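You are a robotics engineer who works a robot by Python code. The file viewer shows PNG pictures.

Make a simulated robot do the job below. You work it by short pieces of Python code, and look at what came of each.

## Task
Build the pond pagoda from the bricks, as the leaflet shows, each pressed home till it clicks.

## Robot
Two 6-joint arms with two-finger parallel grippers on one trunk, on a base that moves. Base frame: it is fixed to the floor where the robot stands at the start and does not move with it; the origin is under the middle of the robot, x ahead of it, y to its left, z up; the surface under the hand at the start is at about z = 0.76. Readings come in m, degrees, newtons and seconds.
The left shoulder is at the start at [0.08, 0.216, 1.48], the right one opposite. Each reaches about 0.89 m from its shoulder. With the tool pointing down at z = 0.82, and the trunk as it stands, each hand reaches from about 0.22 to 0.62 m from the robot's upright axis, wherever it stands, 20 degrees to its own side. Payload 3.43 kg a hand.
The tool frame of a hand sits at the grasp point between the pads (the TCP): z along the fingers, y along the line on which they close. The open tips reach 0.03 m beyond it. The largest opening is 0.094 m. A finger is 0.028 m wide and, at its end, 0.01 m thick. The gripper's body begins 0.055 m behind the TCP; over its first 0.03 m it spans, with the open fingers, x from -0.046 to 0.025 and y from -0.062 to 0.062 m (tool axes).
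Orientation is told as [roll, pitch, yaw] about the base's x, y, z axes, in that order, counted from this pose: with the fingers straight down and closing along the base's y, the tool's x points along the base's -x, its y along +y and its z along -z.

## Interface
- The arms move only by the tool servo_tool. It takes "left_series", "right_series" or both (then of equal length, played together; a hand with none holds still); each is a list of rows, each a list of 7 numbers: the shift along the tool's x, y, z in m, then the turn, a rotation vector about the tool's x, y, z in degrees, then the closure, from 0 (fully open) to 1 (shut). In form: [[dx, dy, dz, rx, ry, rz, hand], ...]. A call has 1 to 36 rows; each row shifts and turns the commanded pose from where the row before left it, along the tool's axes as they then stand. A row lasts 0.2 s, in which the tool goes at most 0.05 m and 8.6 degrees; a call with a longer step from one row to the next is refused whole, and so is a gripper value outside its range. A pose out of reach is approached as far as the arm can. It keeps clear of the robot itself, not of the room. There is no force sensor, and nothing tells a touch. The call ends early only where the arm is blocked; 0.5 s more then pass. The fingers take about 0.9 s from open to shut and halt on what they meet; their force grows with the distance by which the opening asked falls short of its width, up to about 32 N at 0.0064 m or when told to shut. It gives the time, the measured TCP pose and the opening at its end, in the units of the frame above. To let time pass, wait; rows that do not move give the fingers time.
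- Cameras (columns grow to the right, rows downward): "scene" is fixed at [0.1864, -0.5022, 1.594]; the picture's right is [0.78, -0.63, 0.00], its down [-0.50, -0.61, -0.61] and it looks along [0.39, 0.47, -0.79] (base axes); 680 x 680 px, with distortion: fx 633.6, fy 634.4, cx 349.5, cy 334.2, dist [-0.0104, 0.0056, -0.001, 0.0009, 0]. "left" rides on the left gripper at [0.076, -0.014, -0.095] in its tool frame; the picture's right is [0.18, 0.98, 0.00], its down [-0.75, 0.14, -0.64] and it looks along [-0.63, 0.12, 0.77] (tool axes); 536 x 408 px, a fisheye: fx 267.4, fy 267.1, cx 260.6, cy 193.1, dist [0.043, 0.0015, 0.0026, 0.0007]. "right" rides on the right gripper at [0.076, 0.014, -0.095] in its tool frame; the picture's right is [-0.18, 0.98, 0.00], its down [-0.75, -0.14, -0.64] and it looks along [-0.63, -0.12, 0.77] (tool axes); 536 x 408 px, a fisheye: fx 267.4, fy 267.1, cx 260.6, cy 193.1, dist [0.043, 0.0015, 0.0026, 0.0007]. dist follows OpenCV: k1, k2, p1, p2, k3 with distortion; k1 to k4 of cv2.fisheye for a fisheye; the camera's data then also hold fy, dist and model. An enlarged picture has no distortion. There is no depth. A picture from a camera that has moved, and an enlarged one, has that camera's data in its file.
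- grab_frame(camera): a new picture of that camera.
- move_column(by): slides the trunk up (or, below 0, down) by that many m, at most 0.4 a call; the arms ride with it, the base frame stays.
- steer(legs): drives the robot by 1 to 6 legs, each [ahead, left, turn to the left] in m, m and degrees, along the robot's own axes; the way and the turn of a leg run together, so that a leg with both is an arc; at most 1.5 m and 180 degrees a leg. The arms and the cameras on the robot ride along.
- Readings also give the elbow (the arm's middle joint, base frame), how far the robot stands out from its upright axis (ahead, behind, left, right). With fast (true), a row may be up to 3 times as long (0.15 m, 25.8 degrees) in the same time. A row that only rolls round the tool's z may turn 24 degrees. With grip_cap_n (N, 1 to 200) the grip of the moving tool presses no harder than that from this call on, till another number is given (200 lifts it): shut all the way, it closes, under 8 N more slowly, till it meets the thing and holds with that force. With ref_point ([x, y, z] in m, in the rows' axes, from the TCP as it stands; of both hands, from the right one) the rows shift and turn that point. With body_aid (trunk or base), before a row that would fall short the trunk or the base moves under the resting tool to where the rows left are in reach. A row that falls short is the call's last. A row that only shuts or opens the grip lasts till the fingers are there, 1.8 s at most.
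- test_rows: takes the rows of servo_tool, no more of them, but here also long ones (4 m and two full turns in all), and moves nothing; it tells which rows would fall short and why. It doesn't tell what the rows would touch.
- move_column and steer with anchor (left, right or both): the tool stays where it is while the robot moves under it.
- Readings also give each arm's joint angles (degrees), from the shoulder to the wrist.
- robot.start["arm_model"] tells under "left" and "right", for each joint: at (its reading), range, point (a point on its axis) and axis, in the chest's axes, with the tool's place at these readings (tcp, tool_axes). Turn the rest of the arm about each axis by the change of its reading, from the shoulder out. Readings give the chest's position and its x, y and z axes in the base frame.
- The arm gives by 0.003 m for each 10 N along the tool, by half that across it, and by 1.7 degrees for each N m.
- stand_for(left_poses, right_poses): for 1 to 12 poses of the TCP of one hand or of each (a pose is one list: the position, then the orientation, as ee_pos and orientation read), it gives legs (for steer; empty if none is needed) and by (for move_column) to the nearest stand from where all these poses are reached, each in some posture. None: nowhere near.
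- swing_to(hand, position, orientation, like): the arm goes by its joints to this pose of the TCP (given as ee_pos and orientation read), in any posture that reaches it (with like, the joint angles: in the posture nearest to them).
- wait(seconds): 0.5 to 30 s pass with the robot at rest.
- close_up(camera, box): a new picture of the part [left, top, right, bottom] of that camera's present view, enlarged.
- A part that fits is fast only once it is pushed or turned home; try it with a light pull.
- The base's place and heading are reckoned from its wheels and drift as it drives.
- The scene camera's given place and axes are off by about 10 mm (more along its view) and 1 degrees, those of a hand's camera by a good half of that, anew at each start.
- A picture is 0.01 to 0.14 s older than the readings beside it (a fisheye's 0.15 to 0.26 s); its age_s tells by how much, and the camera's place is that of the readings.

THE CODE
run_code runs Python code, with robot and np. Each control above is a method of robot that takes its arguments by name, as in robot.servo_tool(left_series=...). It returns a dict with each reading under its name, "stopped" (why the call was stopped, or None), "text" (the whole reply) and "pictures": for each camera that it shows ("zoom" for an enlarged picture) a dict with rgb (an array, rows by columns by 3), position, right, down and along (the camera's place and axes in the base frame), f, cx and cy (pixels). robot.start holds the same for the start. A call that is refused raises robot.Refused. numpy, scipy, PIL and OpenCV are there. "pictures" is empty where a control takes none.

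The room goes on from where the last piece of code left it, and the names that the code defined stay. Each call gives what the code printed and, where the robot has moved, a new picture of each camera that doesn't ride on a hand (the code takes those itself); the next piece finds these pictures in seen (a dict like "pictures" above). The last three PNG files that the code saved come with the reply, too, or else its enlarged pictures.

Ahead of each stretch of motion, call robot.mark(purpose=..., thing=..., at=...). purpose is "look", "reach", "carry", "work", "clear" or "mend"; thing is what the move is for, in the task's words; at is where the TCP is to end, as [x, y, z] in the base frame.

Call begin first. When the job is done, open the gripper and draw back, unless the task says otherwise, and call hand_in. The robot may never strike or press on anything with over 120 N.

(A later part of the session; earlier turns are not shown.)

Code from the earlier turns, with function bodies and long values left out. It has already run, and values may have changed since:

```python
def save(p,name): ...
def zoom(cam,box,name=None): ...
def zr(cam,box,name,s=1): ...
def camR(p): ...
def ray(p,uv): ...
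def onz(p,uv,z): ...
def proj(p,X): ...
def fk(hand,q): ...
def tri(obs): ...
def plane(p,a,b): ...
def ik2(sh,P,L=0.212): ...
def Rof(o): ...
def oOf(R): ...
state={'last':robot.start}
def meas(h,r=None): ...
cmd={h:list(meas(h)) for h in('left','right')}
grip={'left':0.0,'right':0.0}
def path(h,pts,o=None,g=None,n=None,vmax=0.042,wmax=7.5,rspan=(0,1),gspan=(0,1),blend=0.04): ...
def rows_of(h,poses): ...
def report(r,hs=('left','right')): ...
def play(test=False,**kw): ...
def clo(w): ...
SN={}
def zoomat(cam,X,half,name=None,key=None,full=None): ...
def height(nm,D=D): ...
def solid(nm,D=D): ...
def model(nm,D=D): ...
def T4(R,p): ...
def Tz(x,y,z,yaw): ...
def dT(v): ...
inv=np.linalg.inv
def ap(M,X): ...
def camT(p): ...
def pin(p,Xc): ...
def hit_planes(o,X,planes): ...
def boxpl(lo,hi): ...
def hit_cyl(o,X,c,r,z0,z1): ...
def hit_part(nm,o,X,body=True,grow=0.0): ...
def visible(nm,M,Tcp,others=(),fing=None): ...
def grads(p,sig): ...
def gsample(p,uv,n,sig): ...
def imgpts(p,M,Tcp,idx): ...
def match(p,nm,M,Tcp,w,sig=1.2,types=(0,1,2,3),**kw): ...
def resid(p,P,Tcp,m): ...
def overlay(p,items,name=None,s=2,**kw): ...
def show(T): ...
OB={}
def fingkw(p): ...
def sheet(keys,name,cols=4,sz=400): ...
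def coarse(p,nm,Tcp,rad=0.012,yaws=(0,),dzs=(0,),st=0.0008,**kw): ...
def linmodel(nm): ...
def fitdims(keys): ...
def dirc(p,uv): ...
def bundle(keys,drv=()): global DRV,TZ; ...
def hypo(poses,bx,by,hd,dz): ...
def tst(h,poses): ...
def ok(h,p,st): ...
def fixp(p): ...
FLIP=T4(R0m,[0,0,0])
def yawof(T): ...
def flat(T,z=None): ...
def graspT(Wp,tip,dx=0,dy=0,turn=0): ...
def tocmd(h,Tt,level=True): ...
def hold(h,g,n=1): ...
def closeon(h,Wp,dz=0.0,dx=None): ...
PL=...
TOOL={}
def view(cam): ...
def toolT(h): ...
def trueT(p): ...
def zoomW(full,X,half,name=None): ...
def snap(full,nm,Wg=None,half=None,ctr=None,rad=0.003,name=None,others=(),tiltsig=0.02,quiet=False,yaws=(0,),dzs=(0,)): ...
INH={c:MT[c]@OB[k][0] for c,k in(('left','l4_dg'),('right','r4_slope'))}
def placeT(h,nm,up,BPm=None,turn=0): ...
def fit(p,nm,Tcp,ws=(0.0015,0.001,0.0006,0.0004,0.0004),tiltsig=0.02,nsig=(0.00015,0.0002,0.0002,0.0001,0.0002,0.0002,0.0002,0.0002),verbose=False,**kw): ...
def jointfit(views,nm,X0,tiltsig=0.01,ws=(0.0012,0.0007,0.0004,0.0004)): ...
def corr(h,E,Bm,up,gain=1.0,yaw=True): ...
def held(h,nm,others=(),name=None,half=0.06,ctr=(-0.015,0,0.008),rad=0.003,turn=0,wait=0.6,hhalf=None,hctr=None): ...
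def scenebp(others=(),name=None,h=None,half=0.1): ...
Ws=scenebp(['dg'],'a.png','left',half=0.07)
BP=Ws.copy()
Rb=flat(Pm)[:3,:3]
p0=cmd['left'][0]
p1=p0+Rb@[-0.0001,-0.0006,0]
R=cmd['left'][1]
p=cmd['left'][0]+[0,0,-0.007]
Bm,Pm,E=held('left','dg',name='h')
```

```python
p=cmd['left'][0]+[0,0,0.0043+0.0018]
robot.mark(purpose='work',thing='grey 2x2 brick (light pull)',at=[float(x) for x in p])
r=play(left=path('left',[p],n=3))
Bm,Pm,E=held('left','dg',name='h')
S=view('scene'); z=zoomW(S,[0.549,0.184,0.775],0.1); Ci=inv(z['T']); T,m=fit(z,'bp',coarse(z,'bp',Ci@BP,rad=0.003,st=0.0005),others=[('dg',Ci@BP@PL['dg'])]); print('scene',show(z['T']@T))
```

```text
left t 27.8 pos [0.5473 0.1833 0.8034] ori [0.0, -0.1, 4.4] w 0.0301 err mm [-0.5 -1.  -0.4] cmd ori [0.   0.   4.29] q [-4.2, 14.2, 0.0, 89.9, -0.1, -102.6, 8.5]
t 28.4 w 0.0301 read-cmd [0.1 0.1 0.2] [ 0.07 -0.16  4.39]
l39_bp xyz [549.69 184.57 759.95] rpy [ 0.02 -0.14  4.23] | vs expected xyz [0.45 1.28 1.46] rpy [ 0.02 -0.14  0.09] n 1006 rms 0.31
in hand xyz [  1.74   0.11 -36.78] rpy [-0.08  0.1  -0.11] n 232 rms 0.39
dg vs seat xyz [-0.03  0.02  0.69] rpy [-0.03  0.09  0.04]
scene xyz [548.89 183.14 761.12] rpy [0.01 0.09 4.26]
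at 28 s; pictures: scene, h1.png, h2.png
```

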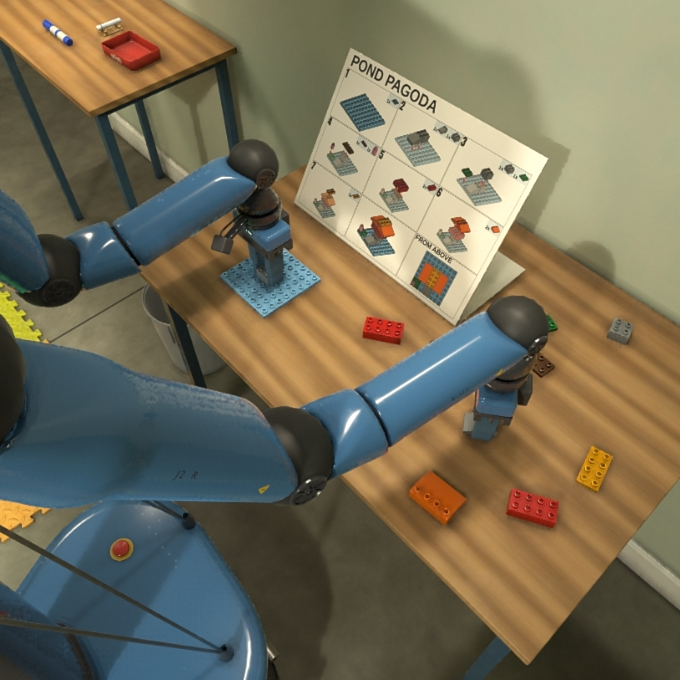

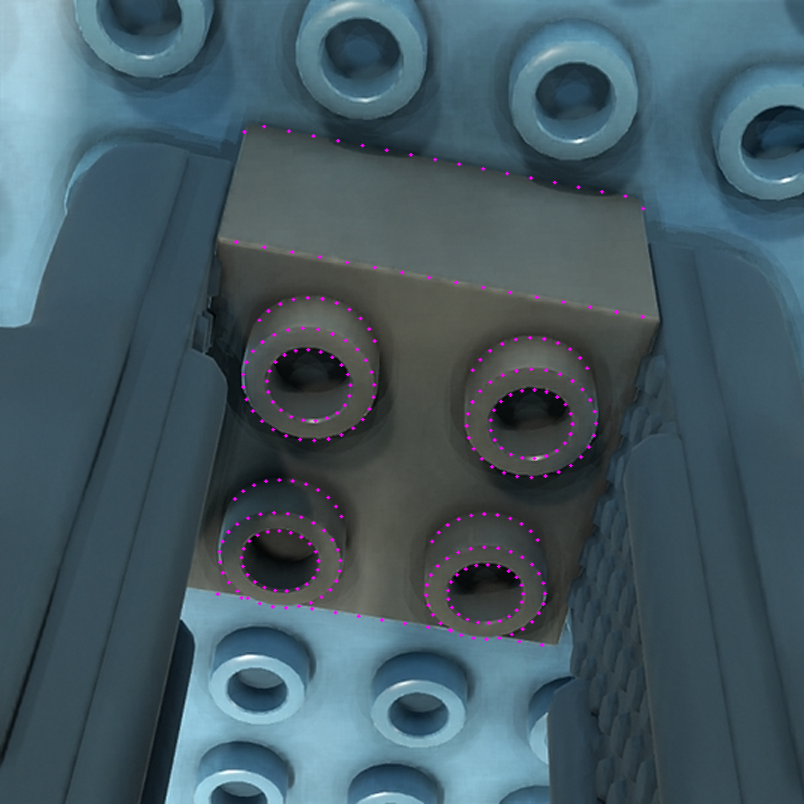

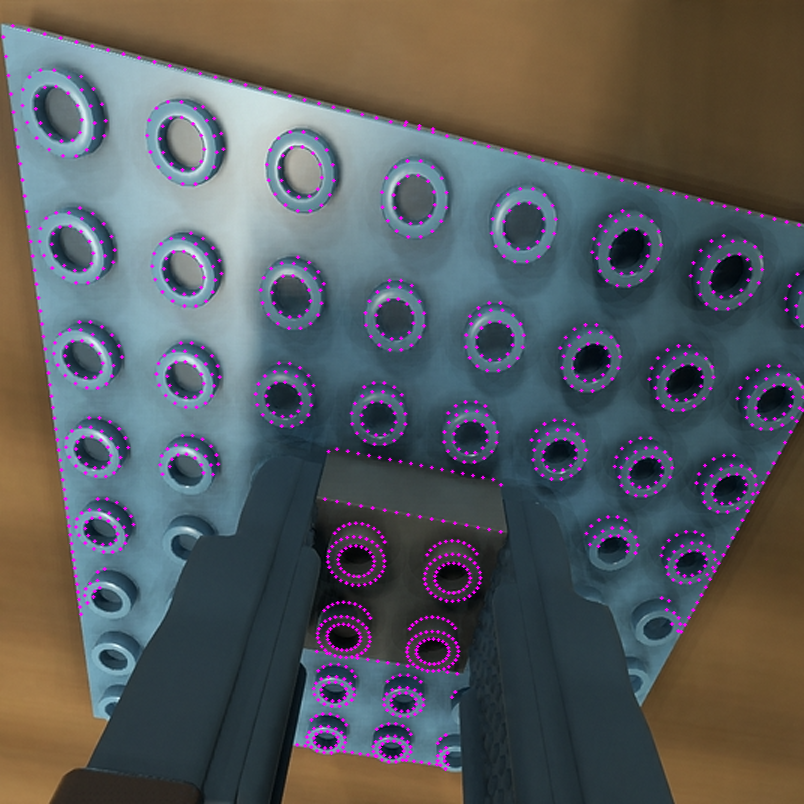

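```python
_fit=fit
def fit(p,nm,Tcp,**kw):
    kw.setdefault('nsig',(0.00015,0.0002,0.0002,0.000005,0.0002,0.0002,0.0002,0.0002)); return _fit(p,nm,Tcp,**kw)
h='left'; p0=cmd[h][0]+[0,0,-0.002]; R=cmd[h][1]
robot.mark(purpose='clear',thing='grey 2x2 brick',at=[0.44,0.38,0.865])
pre=[(p0,R,1.0),(p0,R,1.0),(p0,R,clo(0.046))]
def chain(h,pre,*a,**k):
    sv,sg=cmd[h],grip[h]; cmd[h]=[pre[-1][0],pre[-1][1]]; grip[h]=pre[-1][2]; out=pre+path(h,*a,**k); cmd[h],grip[h]=sv,sg; return out
r=play(left=chain(h,pre,[p0+[0,0,0.055],[0.44,0.38,0.865]],[0,0,15],rspan=(0.3,1),blend=0.025))
BP=scenebp(['dg'],'a.png')
S=view('scene'); Wd=snap(S,'dg',BP@PL['dg'],half=0.08,rad=0.001,tiltsig=0.002)
h='right'; Tt=placeT(h,'slope',0.012); pR=Tt[:3,3]+BP[:3,:3]@[-0.005,0,0]; p0=cmd[h][0]
ps=path(h,[p0+[0,0,0.052],[pR[0],pR[1],p0[2]+0.052],pR],Tt[:3,:3],rspan=(0.1,0.85),blend=0.03)
play(test=True,right=ps); print(pR)
```

```text
left t 31.5 pos [0.4394 0.3785 0.8657] ori [0.1, -0.3, 14.8] w 0.0462 err mm [-0.6 -1.5  0.7] cmd ori [ 0.  0. 15.] q [26.1, 5.4, 0.0, 112.4, 0.7, -116.2, -11.0]
scene bp xyz [548.6  182.83 758.7 ] rpy [ 0.03 -0.01  4.27] vs BP xyz [-0.9  -0.48  0.  ] rpy [ 0.03 -0.01  0.13] 1926 0.2
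s40_dg xyz [548.57 182.85 765.04] rpy [0.06 0.   4.34] | vs expected xyz [-0.03  0.03 -0.06] rpy [0.06 0.   0.07] n 302 rms 0.23
15 rows: every row is in reach
[0.5068 0.1795 0.813 ]
at 31 s; pictures: scene, a.png
```

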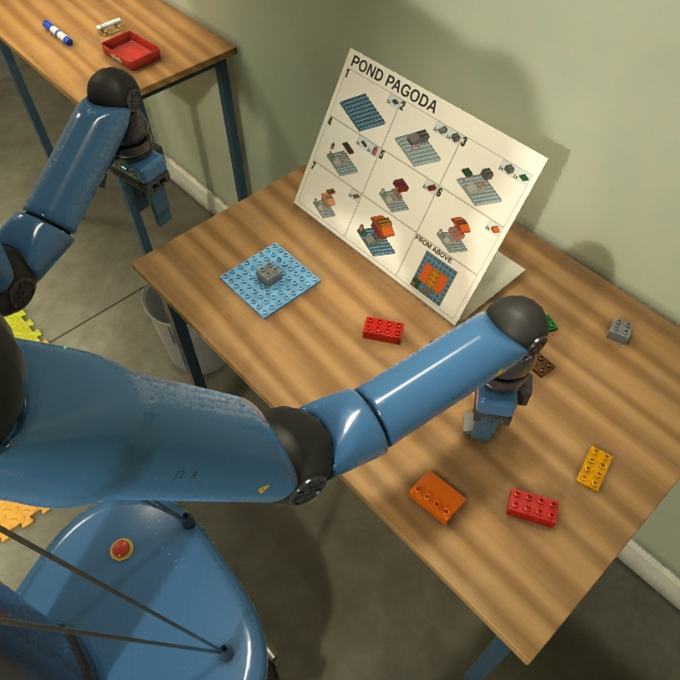

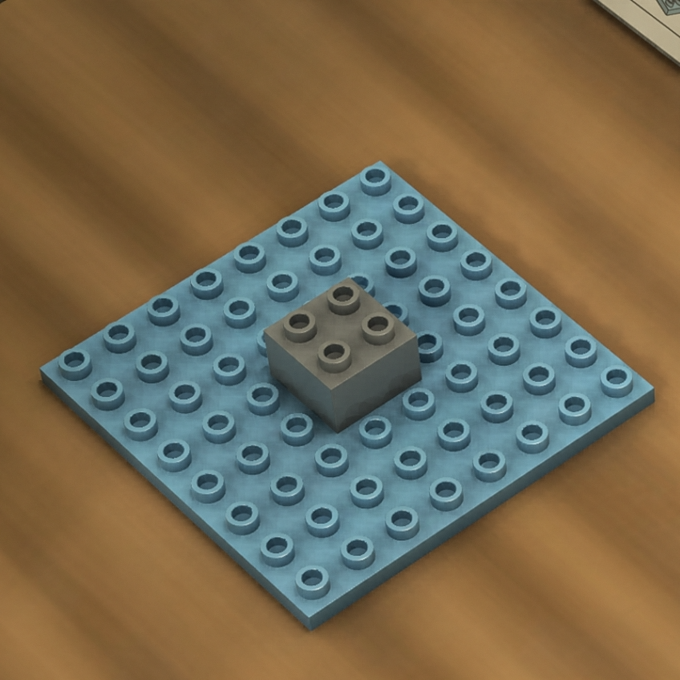

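```python
h='right'; pR=Tt[:3,3]+BP[:3,:3]@[-0.004,0,-0.002]; p0=cmd[h][0]
robot.mark(purpose='carry',thing='grey slope',at=[float(x) for x in pR])
r=play(right=path(h,[p0+[0,0,0.052],[pR[0],pR[1],p0[2]+0.052],pR],Tt[:3,:3],rspan=(0.1,0.85),blend=0.03))
Bm,Pm,E=held('right','slope',others=['dg'],name='h',ctr=(-0.025,0,0.008),half=0.07,wait=0.8)
```

```text
right t 35.0 pos [0.5057 0.1779 0.8125] ori [-0.2, 0.7, 3.8] w 0.0305 err mm [-2.1 -1.7  1.5] cmd ori [0.   0.   3.86] q [-44.4, 36.4, 0.0, 55.9, -0.7, -91.9, 40.6]
t 35.8 w 0.0305 read-cmd [-1.4 -1.4  0.2] [-0.14  0.62  3.8 ]
r42_bp xyz [549.45 184.29 757.87] rpy [ 0.07 -0.06  4.23] | vs expected xyz [-0.58  0.09 -0.66] rpy [ 0.07 -0.06 -0.05] n 673 rms 0.28
in hand xyz [ -2.21  -0.12 -36.48] rpy [-0.02 -0.3  -0.27] n 142 rms 0.39
slope vs seat xyz [-4.48 -1.82 10.28] rpy [-0.23  0.37 -0.7 ]
at 36 s; pictures: scene, h1.png, h2.png
```

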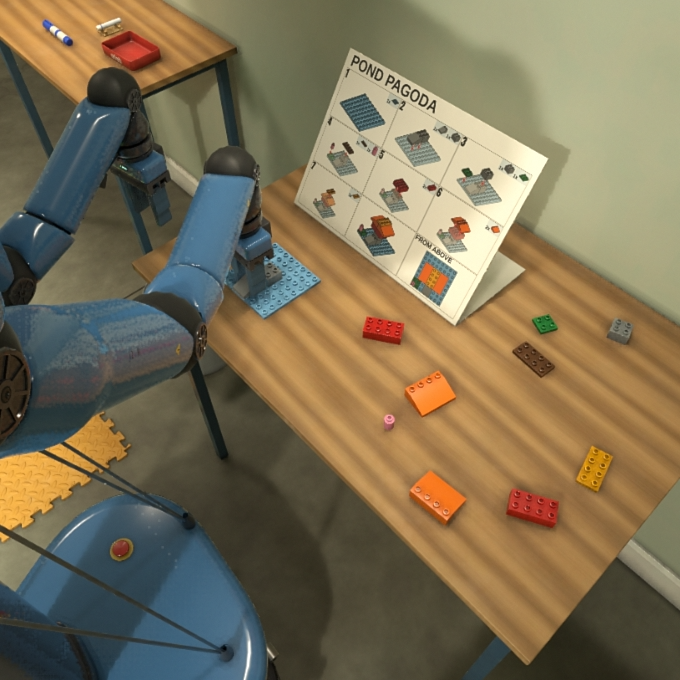

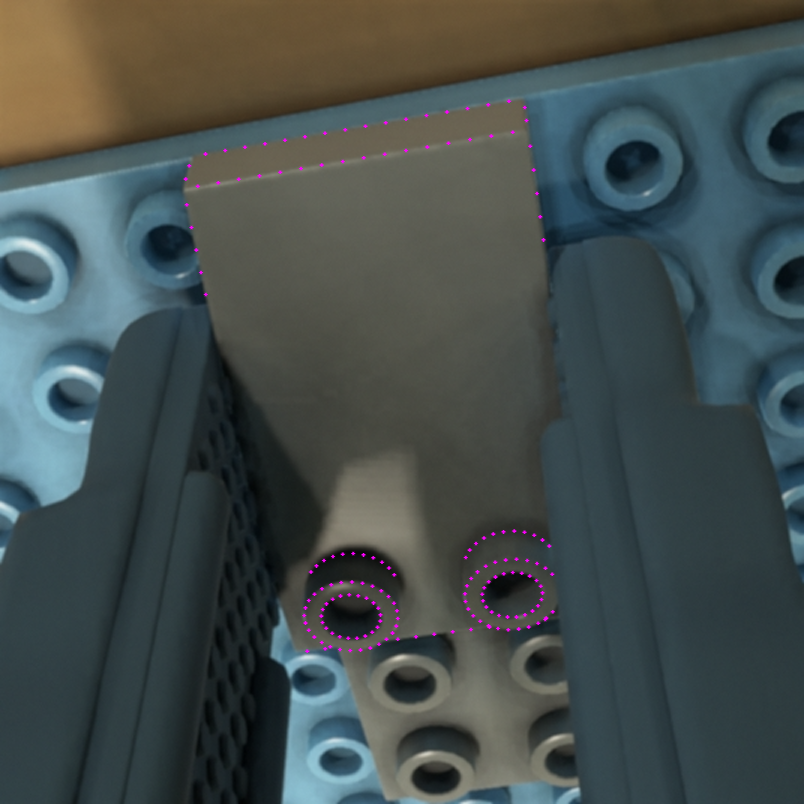

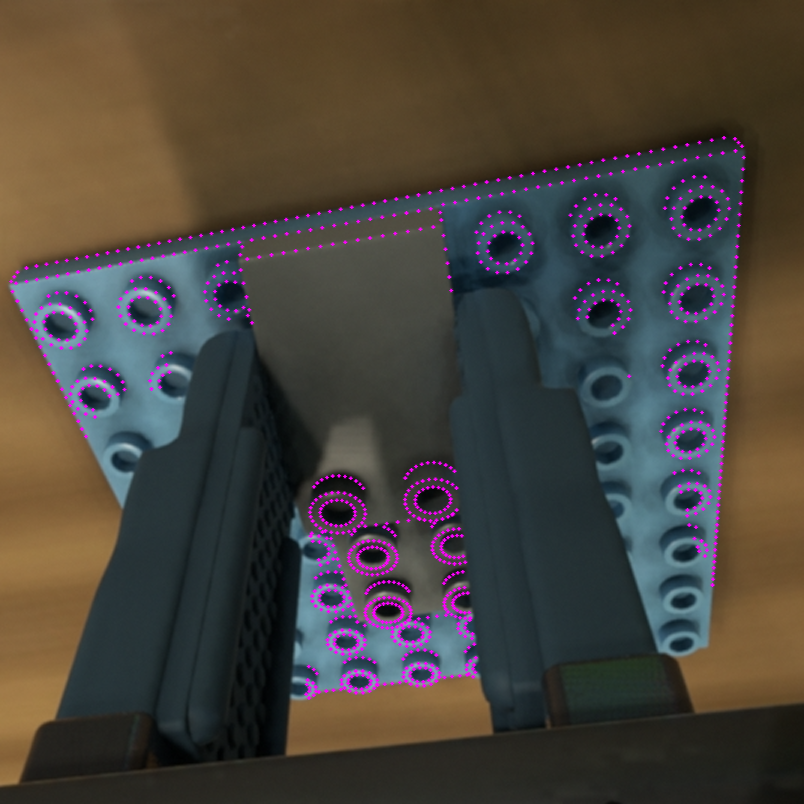

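```python
def rightfing(p,Tbp,Ttool_bp,w): return (Tbp@Ttool_bp,w)
def sideview(cam,nm,Xb,Ttool_bp,w,others,half=0.05,bhalf=0.085,name=None):
    """another camera's view: gives (picture, baseplate->camera, kw) for jointfit"""
    V=view(cam); G=BP if cam=='scene' else Tz(*(cmd[cam][0]-V['read']),0)@BP
    p=zoomW(V,ap(G,[[0,0,0.015]])[0],bhalf); Ci=inv(p['T']); kw=dict(others=[(nm,Ci@G@Xb)]+[(n,Ci@G@PL[n]) for n in others],fing=(Ci@G@Ttool_bp,w))
    T=coarse(p,'bp',Ci@G,rad=0.004,st=0.0005,**kw); T,m=fit(p,'bp',T,tiltsig=0.003,**kw); print(cam,'bp',show(p['T']@T),len(m['idx']),round(m['rms'],2))
    q=zoomW(V,ap(p['T']@T@Xb,[[0,0,0.008]])[0],half)
    kw2=dict(others=[(n,T@PL[n]) for n in others],fing=(T@Ttool_bp,w))
    if name: overlay(q,[(nm,T@Xb)]+kw2['others'],name,s=1.6,fing=kw2['fing'])
    return q,T,kw2
Xb=inv(Pm)@Bm; Ttb=inv(Pm)@TOOL['right']; kR=[k for k in SN if k.endswith('_slope')][-1]; pR_=SN[kR]
vl=sideview('left','slope',Xb,Ttb,0.0305,['dg'],half=0.04,name='a.png')
vs=sideview('scene','slope',Xb,Ttb,0.0305,['dg'],half=0.05,name='b.png')
vr=(pR_,inv(pR_['T'])@Pm,pR_['kw'])
X=jointfit([vr,vl],'slope',Xb); print(show(inv(PL['slope'])@X),'in hand',show(FLIP@inv(Ttb)@X))
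```

```text
left bp xyz [547.82 184.46 758.34] rpy [ 0.03 -0.26  4.15] 1135 0.24
scene bp xyz [548.67 183.06 758.53] rpy [ 0.01 -0.02  4.26] 1064 0.22
joint [(141, 0.47), (41, 0.54)]
xyz [-4.63 -1.69 10.49] rpy [ 0.13  0.17 -0.48] in hand xyz [ -2.36   0.01 -36.27] rpy [ 0.35 -0.51 -0.05]
at 36 s; pictures: a.png, b.png
```

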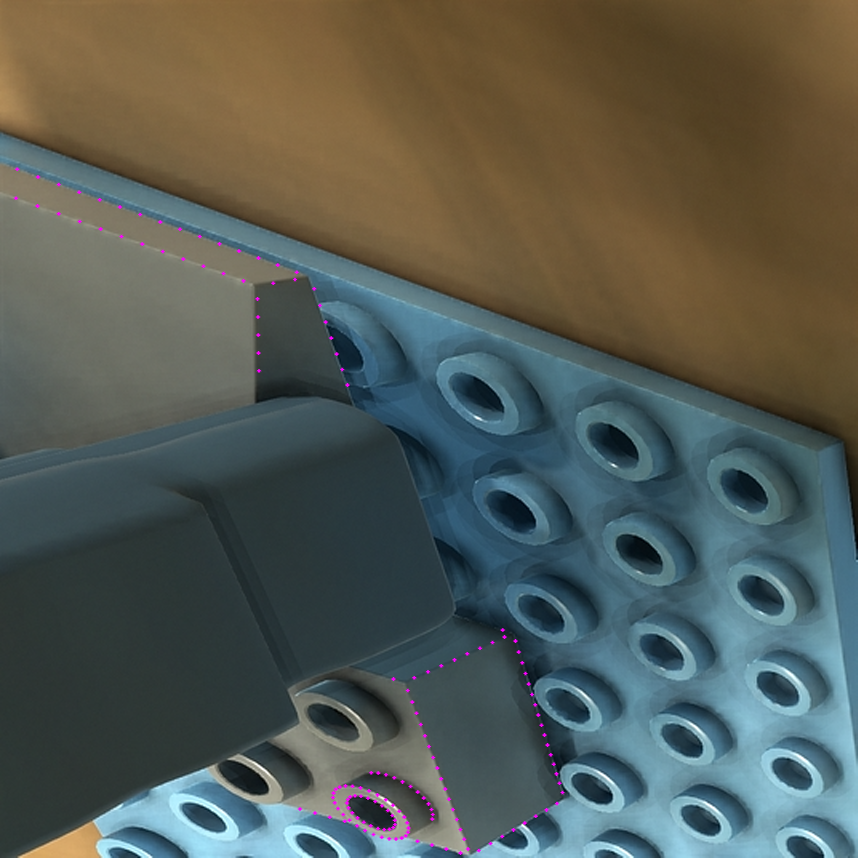

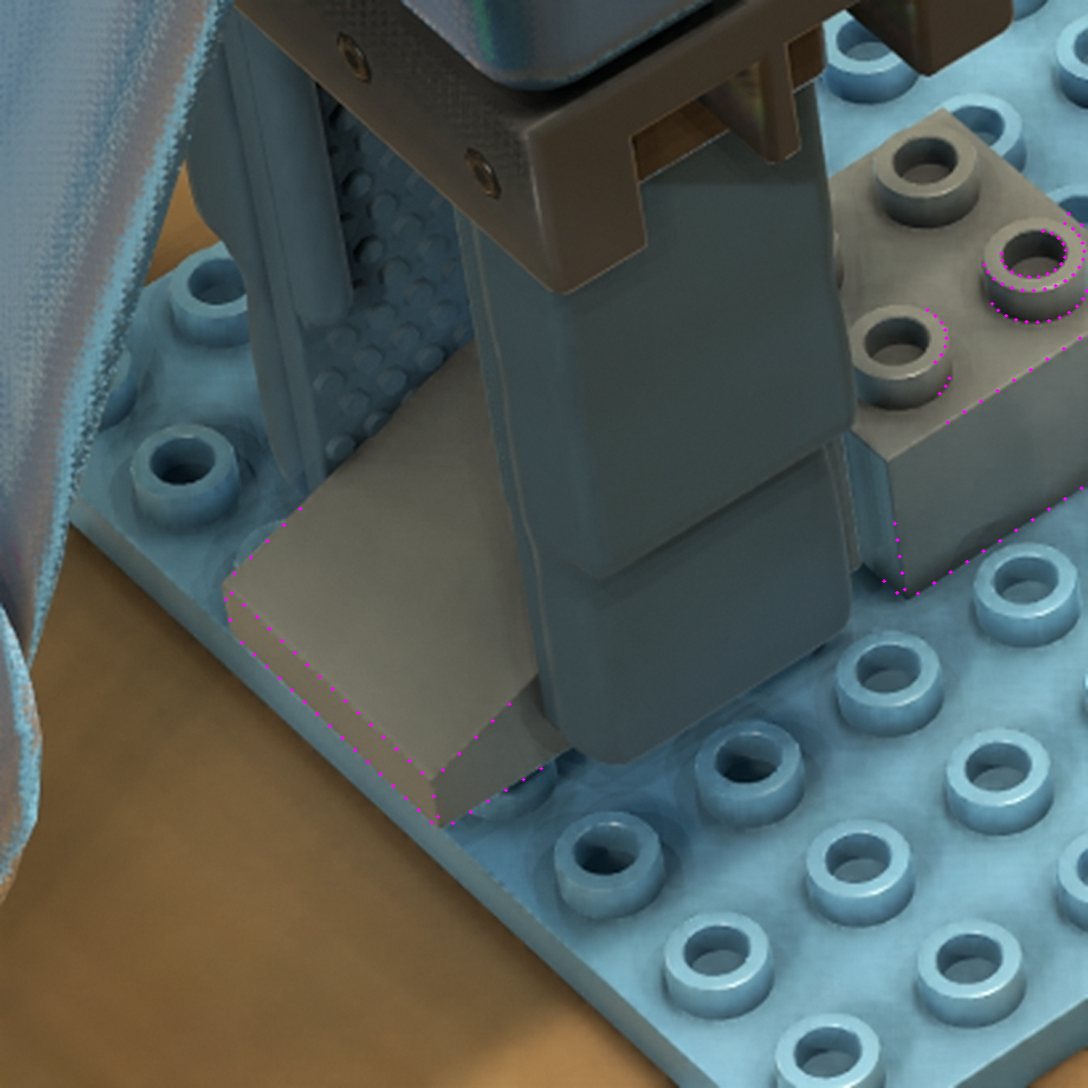

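```python
INH['right']=inv(Ttb)@X
def held(h,nm,others=(),name=None,half=0.06,ctr=(-0.015,0,0.008),rad=0.003,turn=0,wait=0.6,hhalf=None,hctr=None,fixed=False,ref=None,tiltsig=0.01):
    """wait for the arm to settle; measure the held piece against its seat"""
    if wait: r=robot.wait(seconds=wait); state['last']=r
    V=view(h); state['V']=V; print('t',state['last']['clock'],'w',state['last'][h+'_gripper_width'],'read-cmd',((V['read']-cmd[h][0])*1000).round(1),oOf(TOOL[h][:3,:3]).round(2))
    Bm=snap(V,nm,TOOL[h]@INH[h],rad=0.0015,quiet=True,half=hhalf,ctr=hctr,name=name and name+'1.png',tiltsig=tiltsig); k1=state['key']; state['kheld']=k1
    print('in hand',show(FLIP@inv(TOOL[h])@Bm),'n',len(OB[k1][1]['idx']),'rms',round(OB[k1][1]['rms'],2))
    if fixed: Bm=TOOL[h]@INH[h]
    G=Tz(*(cmd[h][0]-V['read']),0)@BP
    Pm=snap(V,'bp',G,half=half,ctr=list(ctr),others=[(nm,Bm)]+[(n,G@PL[n]) for n in others],rad=rad,dzs=(-0.0015,0,0.0015),name=name and name+'2.png')
    E=inv(Pm@PL[nm]@Tz(0,0,0,turn))@Bm; print(nm,'vs seat',show(E))
    return Bm,Pm,E
Bm=Pm@X; E=inv(PL['slope'])@X
p,R=corr('right',Tz(0.0002,0,0,0)@E,Bm,0.0058)
robot.mark(purpose='carry',thing='grey slope',at=[float(x) for x in p])
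r=play(right=path('right',[p],R,n=3))
HK=dict(others=['dg'],name='h',ctr=(-0.025,0,0.008),half=0.07,fixed=True)
Bm,Pm,E=held('right','slope',**HK)
```

```text
right t 36.8 pos [0.5115 0.1826 0.8072] ori [-0.4, 0.5, 4.2] w 0.0305 err mm [-0.6  1.   0.9] cmd ori [0.   0.   4.34] q [-44.4, 37.8, 0.0, 52.6, -1.1, -90.0, 40.2]
t 37.4 w 0.0305 read-cmd [ 0.  -0.7 -1.6] [-0.41  0.45  4.27]
in hand xyz [ -2.25   0.02 -36.41] rpy [ 0.33 -0.47 -0.05] n 143 rms 0.3
r44_bp xyz [549.49 183.59 758.4 ] rpy [-0.01 -0.    4.19] | vs expected xyz [ 0.94 -0.06 -1.86] rpy [-0.01 -0.   -0.08] n 677 rms 0.32
slope vs seat xyz [-0.09  0.48  5.23] rpy [-0.06 -0.05  0.04]
at 37 s; pictures: scene, h1.png, h2.png
```

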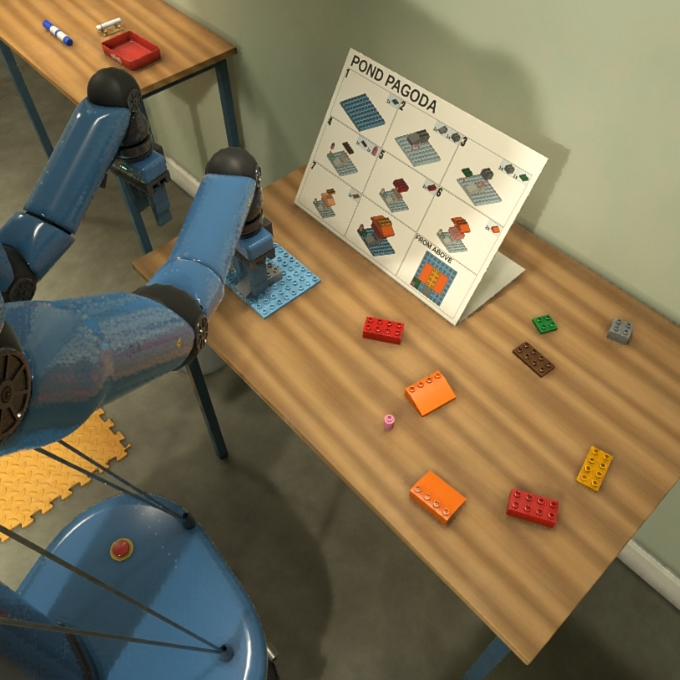

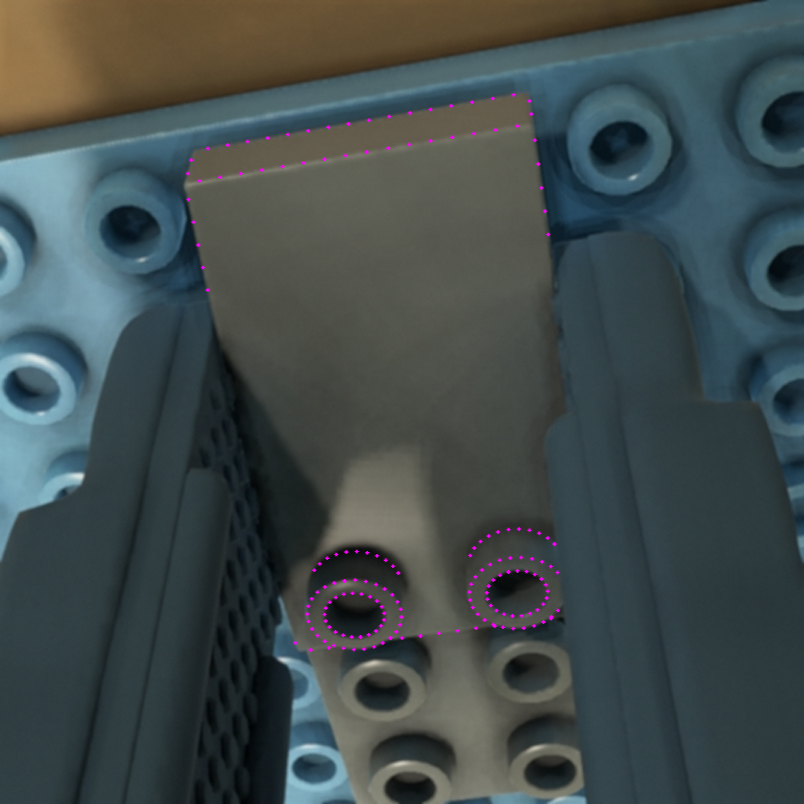

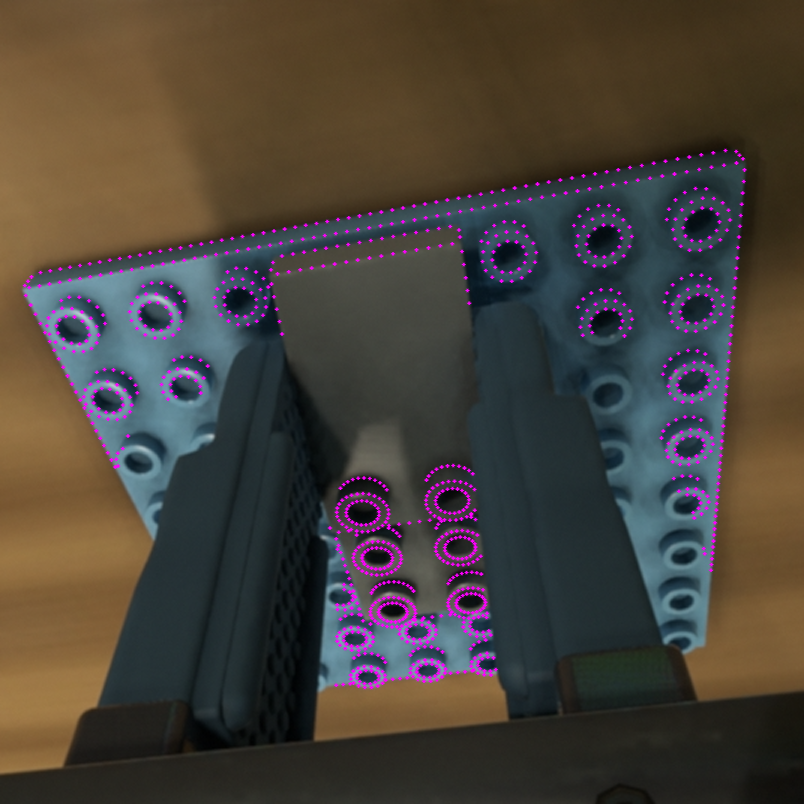

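```python
def touch(h,E,Pm,down=0.003,gain=1.0):
    Rb=flat(Pm)[:3,:3]; p1=cmd[h][0]+Rb@[-E[0,3]*gain,-E[1,3]*gain,0]; R=cmd[h][1]
    return [(p1,R,1.0),(p1+[0,0,-down/2],R,1.0),(p1+[0,0,-down],R,1.0)]
ps=touch('right',E,Pm)
robot.mark(purpose='work',thing='grey slope',at=[float(x) for x in ps[-1][0]])
r=play(right=ps)
Bm,Pm,E=held('right','slope',**HK)
```

```text
right t 38.3 pos [0.5103 0.1807 0.8067] ori [-0.5, 0.5, 4.2] w 0.0305 err mm [-1.9 -0.4  3.4] cmd ori [0.   0.   4.34] q [-44.4, 37.8, 0.0, 52.3, -1.1, -89.6, 40.2]
t 38.9 w 0.0305 read-cmd [-2.6 -0.1  1. ] [-0.45  0.45  4.25]
in hand xyz [ -2.25   0.01 -36.42] rpy [ 0.31 -0.42 -0.07] n 144 rms 0.29
r46_bp xyz [549.42 183.59 757.17] rpy [ 0.03 -0.03  4.24] | vs expected xyz [-1.71  0.82 -0.48] rpy [ 0.03 -0.03 -0.03] n 660 rms 0.29
slope vs seat xyz [0.07 0.   3.47] rpy [-0.13 -0.03 -0.04]
at 39 s; pictures: scene, h1.png, h2.png
```

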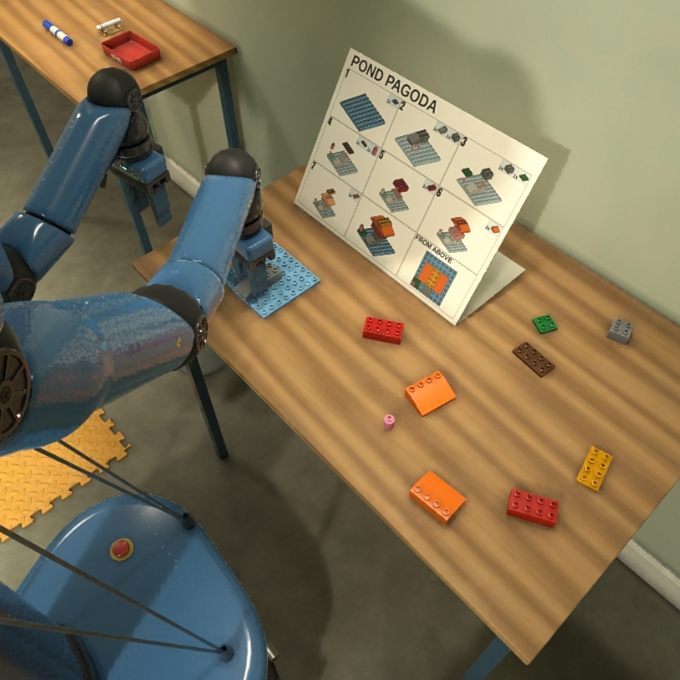

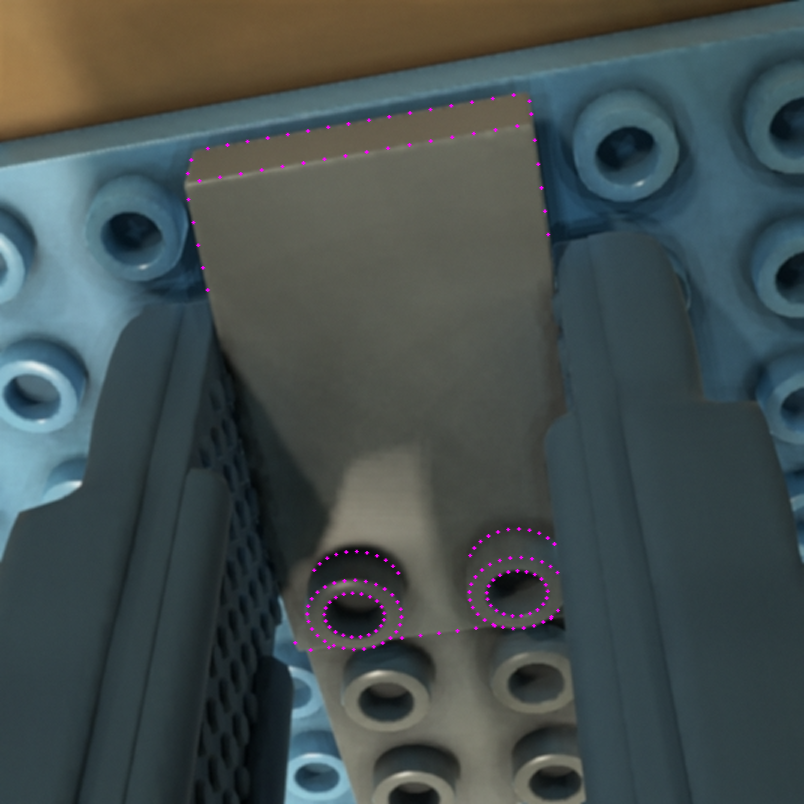

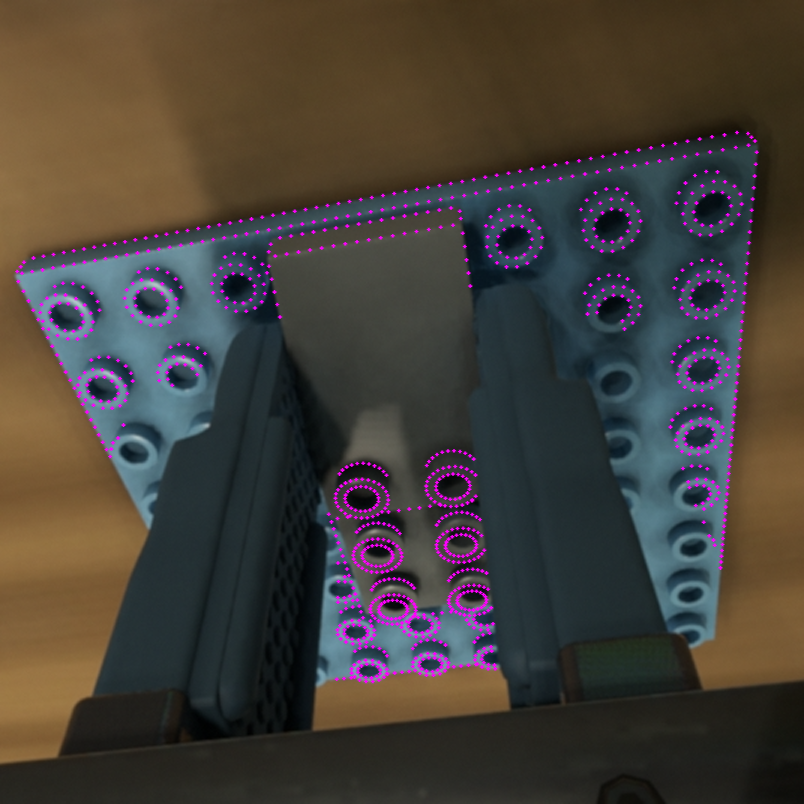

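```python
def press(h,nm,label,d):
    p=cmd[h][0]+[0,0,-d]; robot.mark(purpose='work',thing=label,at=[float(x) for x in p]); return play(**{h:path(h,[p],n=4)})
press('right','slope','grey slope',0.009)
Bm,Pm,E=held('right','slope',**HK)
```

```text
right t 40.0 pos [0.5094 0.1794 0.8024] ori [-0.5, 0.6, 4.1] w 0.0304 err mm [-2.8 -1.7  8.1] cmd ori [0.   0.   4.34] q [-44.2, 38.1, 0.0, 50.7, -0.8, -88.8, 40.1]
t 40.6 w 0.0304 read-cmd [-2.8 -1.4  6.2] [-0.65  0.75  4.14]
in hand xyz [ -2.27  -0.04 -36.19] rpy [ 0.13 -0.37 -0.28] n 143 rms 0.37
r48_bp xyz [549.37 183.42 751.84] rpy [-0.13 -0.06  4.13] | vs expected xyz [-2.05 -0.63 -0.64] rpy [-0.13 -0.06 -0.15] n 586 rms 0.29
slope vs seat xyz [-0.05 -0.04 -0.17] rpy [-0.17  0.3  -0.03]
at 41 s; pictures: scene, h1.png, h2.png
```

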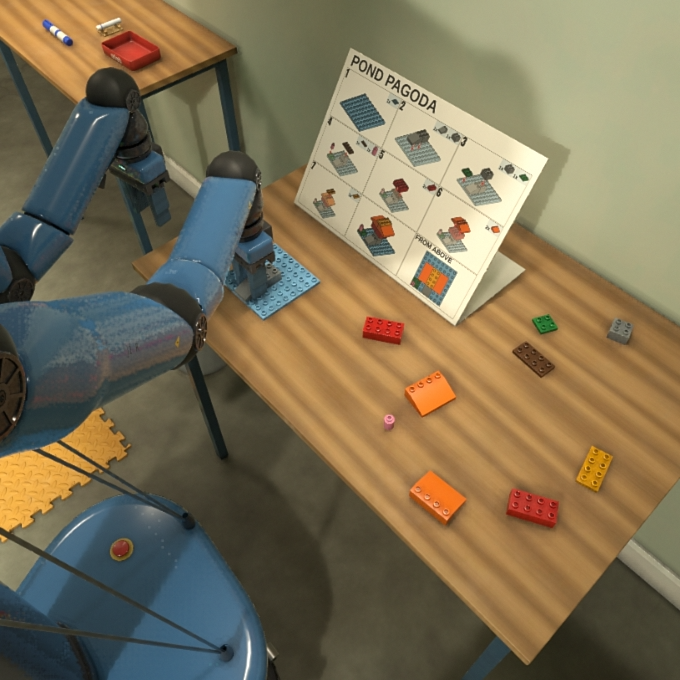

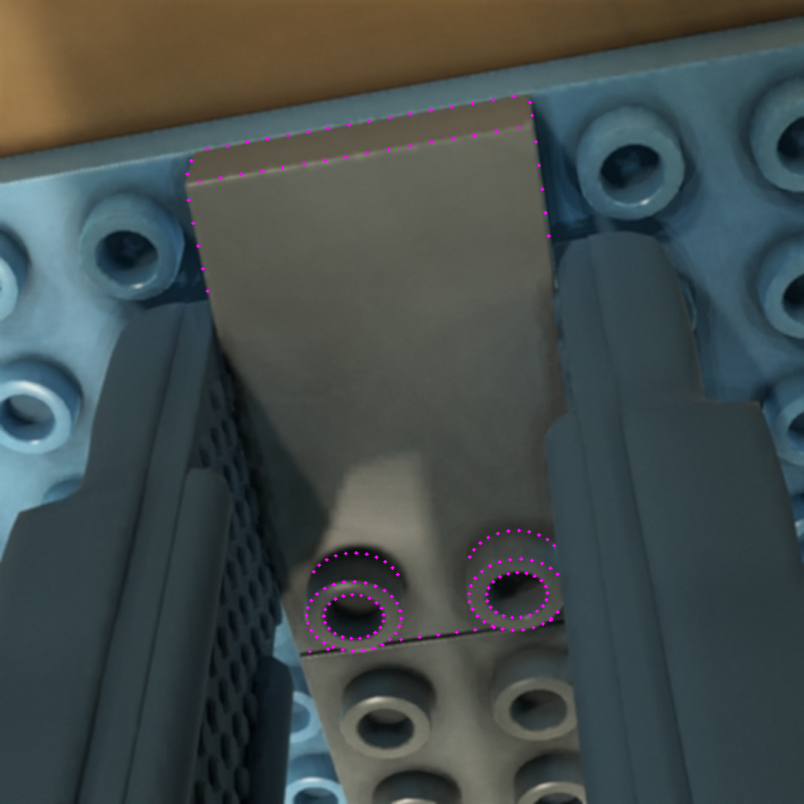

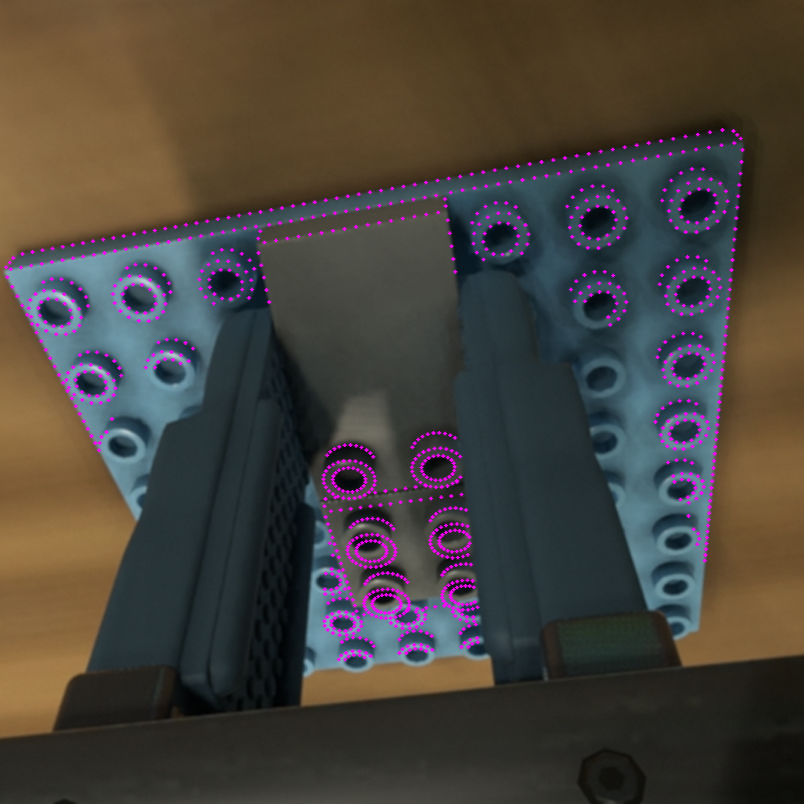

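```python
FST=(0.175,-0.08,40)
for f in (0,0.25,0.5,0.75,1): print(f,tst('right',hypo([[0.68,-0.25,0.84,15]],0.175*f,-0.08*f,40*f,0))[:120])
def release(h,unload,w,pts,o,g=None,label='',rspan=(0.15,1),gspan=(0.3,0.7),blend=0.03,rise=0.045,test=False):
    p0=cmd[h][0]+[0,0,unload]; R=cmd[h][1]; pre=[(p0,R,1.0),(p0,R,clo(w))]
    return chain(h,pre,[p0+[0,0,rise]]+pts,o,g,rspan=rspan,gspan=gspan,blend=blend)
ps=release('right',0.0058,0.046,[[0.68,-0.25,0.84]],[0,0,15],rise=0.055)
rr=play(test=True,right=ps)
if 'every row' in rr['text']:
    robot.mark(purpose='clear',thing='grey slope',at=[float(x) for x in ps[4][0]]); 
    robot.mark(purpose='reach',thing='second grey 2x2 brick',at=[0.68,-0.25,0.84])
    r=play(right=ps)
    BP=scenebp(['dg','slope'],'a.png'); S=view('scene'); Wd=snap(S,'slope',BP@PL['slope'],half=0.08,rad=0.001,tiltsig=0.002,others=[('dg',BP@PL['dg'])])
```

```text
0 every row is in reach
0.25 every row is in reach
0.5 every row is in reach
0.75 every row is in reach
1 every row is in reach
17 rows: every row is in reach
STOPPED stopped in row 3 (right hand): the arm was blocked; the commanded pose is now the measured one
clock: 42.0
left_ee_pos: [0.437, 0.3748, 0.8695]
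left_orientation: [0.0, -0.6, 14.7]
left_gripper_width: 0.0462
left_joint angles: [25.9, 5.4, 0.0, 112.5, 0.8, -116.3, -10.7]
left_elbow: [0.1437, 0.247, 0.9632]
right_ee_pos: [0.4612, 0.1541, 0.8011]
right_orientation: [-0.2, 4.7, 3.1]
right_gripper_width: 0.0462
right_joint angles: [-44.8, 29.3, 0.0, 65.4, 2.0, -97.5, 41.8]
right_elbow: [0.2301, -0.067, 1.0225]
right joints allow a turn about the tool's z of: [130.0, -210.0]
trunk travel left (down, up): [-0.653, 0.187]
robot x, y, heading: [0.0045, 0.0029, 0.2]
stands out: [0.534, 0.334, 0.428, 0.318]
chest position: [0.0281, -0.0033, 1.3233]
chest axes: [[0.9998, -0.0003, -0.0209], [0.0004, 1.0, 0.0024], [0.0209, -0.0024, 0.9998]]
stopped in row 3 (right hand): the arm was blocked; the commanded pose is now the measured one
right t 42.0 pos [0.4612 0.1541 0.8011] ori [-0.2, 4.7, 3.1] w 0.0462 err mm [-218.8  404.1  -38.9] cmd ori [ 0.  0. 15.] q [-44.8, 29.3, 0.0, 65.4, 2.0, -97.5, 41.8]
scene bp xyz [542.45 179.98 758.7 ] rpy [-0.05  0.01  3.69] vs BP xyz [-6.35 -2.38  0.  ] rpy [-0.05  0.01 -0.59] 543 0.71
s49_slope xyz [498.83 172.72 770.22] rpy [-0.    0.01  5.  ] | vs expected xyz [-3.99 -4.44  5.12] rpy [-0.    0.01  1.31] n 64 rms 0.58
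at 42 s; pictures: scene, a.png
```

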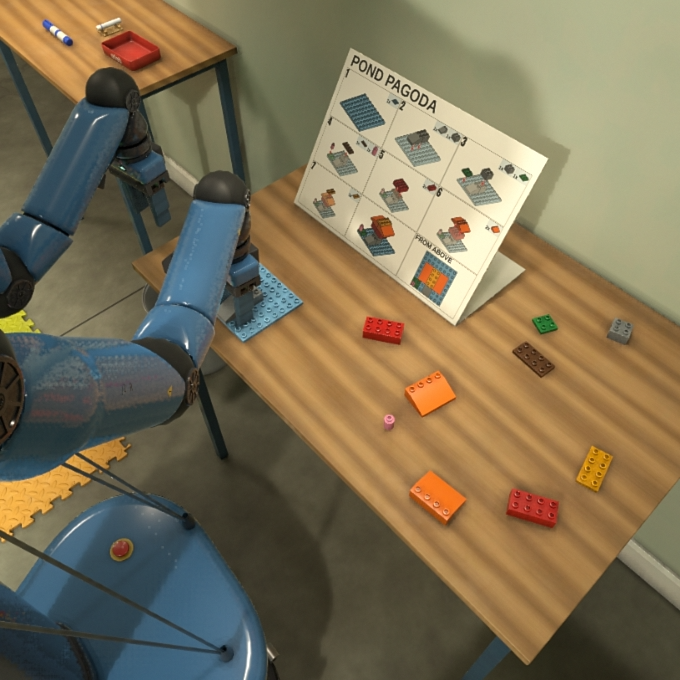

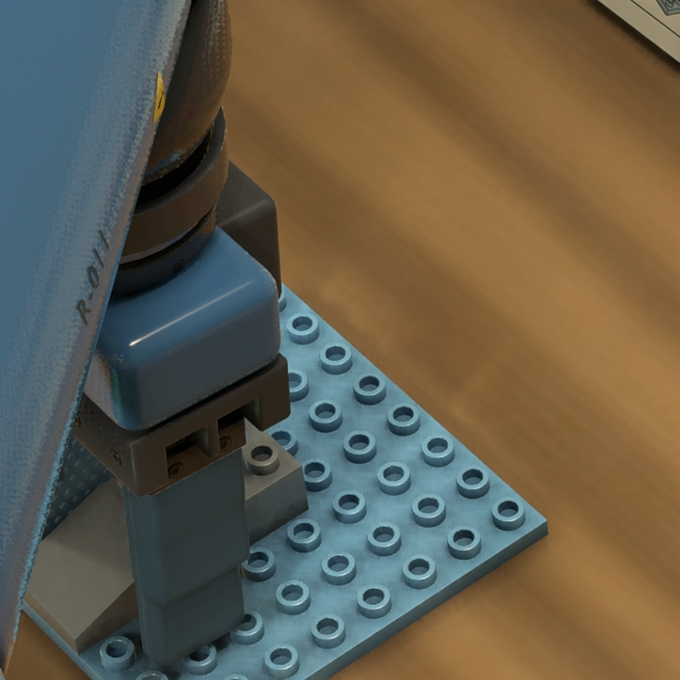

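```python
print(np.round(np.array([[*(q[0]),q[2]] for q in ps[:6]]),4))
r=robot.wait(seconds=1.0); state['last']=r; print(r['text'])
cmd['right']=list(meas('right')); grip['right']=clo(0.046)
V=view('right'); save(V,'right.png'); print(V['read'],oOf(TOOL['right'][:3,:3]))
VL=view('left'); zoomW(VL,[0.49,0.16,0.78],0.1,name='left.png')
S=view('scene'); zoomW(S,[0.49,0.16,0.78],0.1,name='a.png');
```

```text
[[0.5122 0.1811 0.8001 1.    ]
 [0.5122 0.1811 0.8001 0.5106]
 [0.5122 0.1811 0.8111 0.5106]
 [0.5124 0.1805 0.8345 0.5106]
 [0.5218 0.1565 0.8541 0.5106]
 [0.5365 0.1186 0.8529 0.5106]]
clock: 43.5
left_ee_pos: [0.4381, 0.3746, 0.8694]
left_orientation: [0.0, -0.6, 14.7]
left_gripper_width: 0.0462
left_joint angles: [25.8, 5.3, 0.0, 112.6, 0.7, -116.3, -10.6]
left_elbow: [0.1427, 0.244, 0.9673]
right_ee_pos: [0.4369, 0.1372, 0.8029]
right_orientation: [-0.2, 9.1, 2.8]
right_gripper_width: 0.0453
right_joint angles: [-44.4, 26.3, 0.0, 69.9, 5.1, -102.4, 42.3]
right_elbow: [0.2205, -0.0774, 1.0125]
trunk travel left (down, up): [-0.655, 0.185]
robot x, y, heading: [0.0043, 0.0027, 0.2]
stands out: [0.528, 0.334, 0.427, 0.317]
chest position: [0.029, -0.0025, 1.3252]
chest axes: [[0.9998, -0.0005, -0.0217], [0.0005, 1.0, 0.0021], [0.0217, -0.0022, 0.9998]]
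stopped (right hand): the arm was blocked; the commanded pose is now the measured one
[0.4363 0.1391 0.8018] [-0.2337  9.1728  2.8311]
at 44 s; pictures: scene, right.png, left.png, a.png
```

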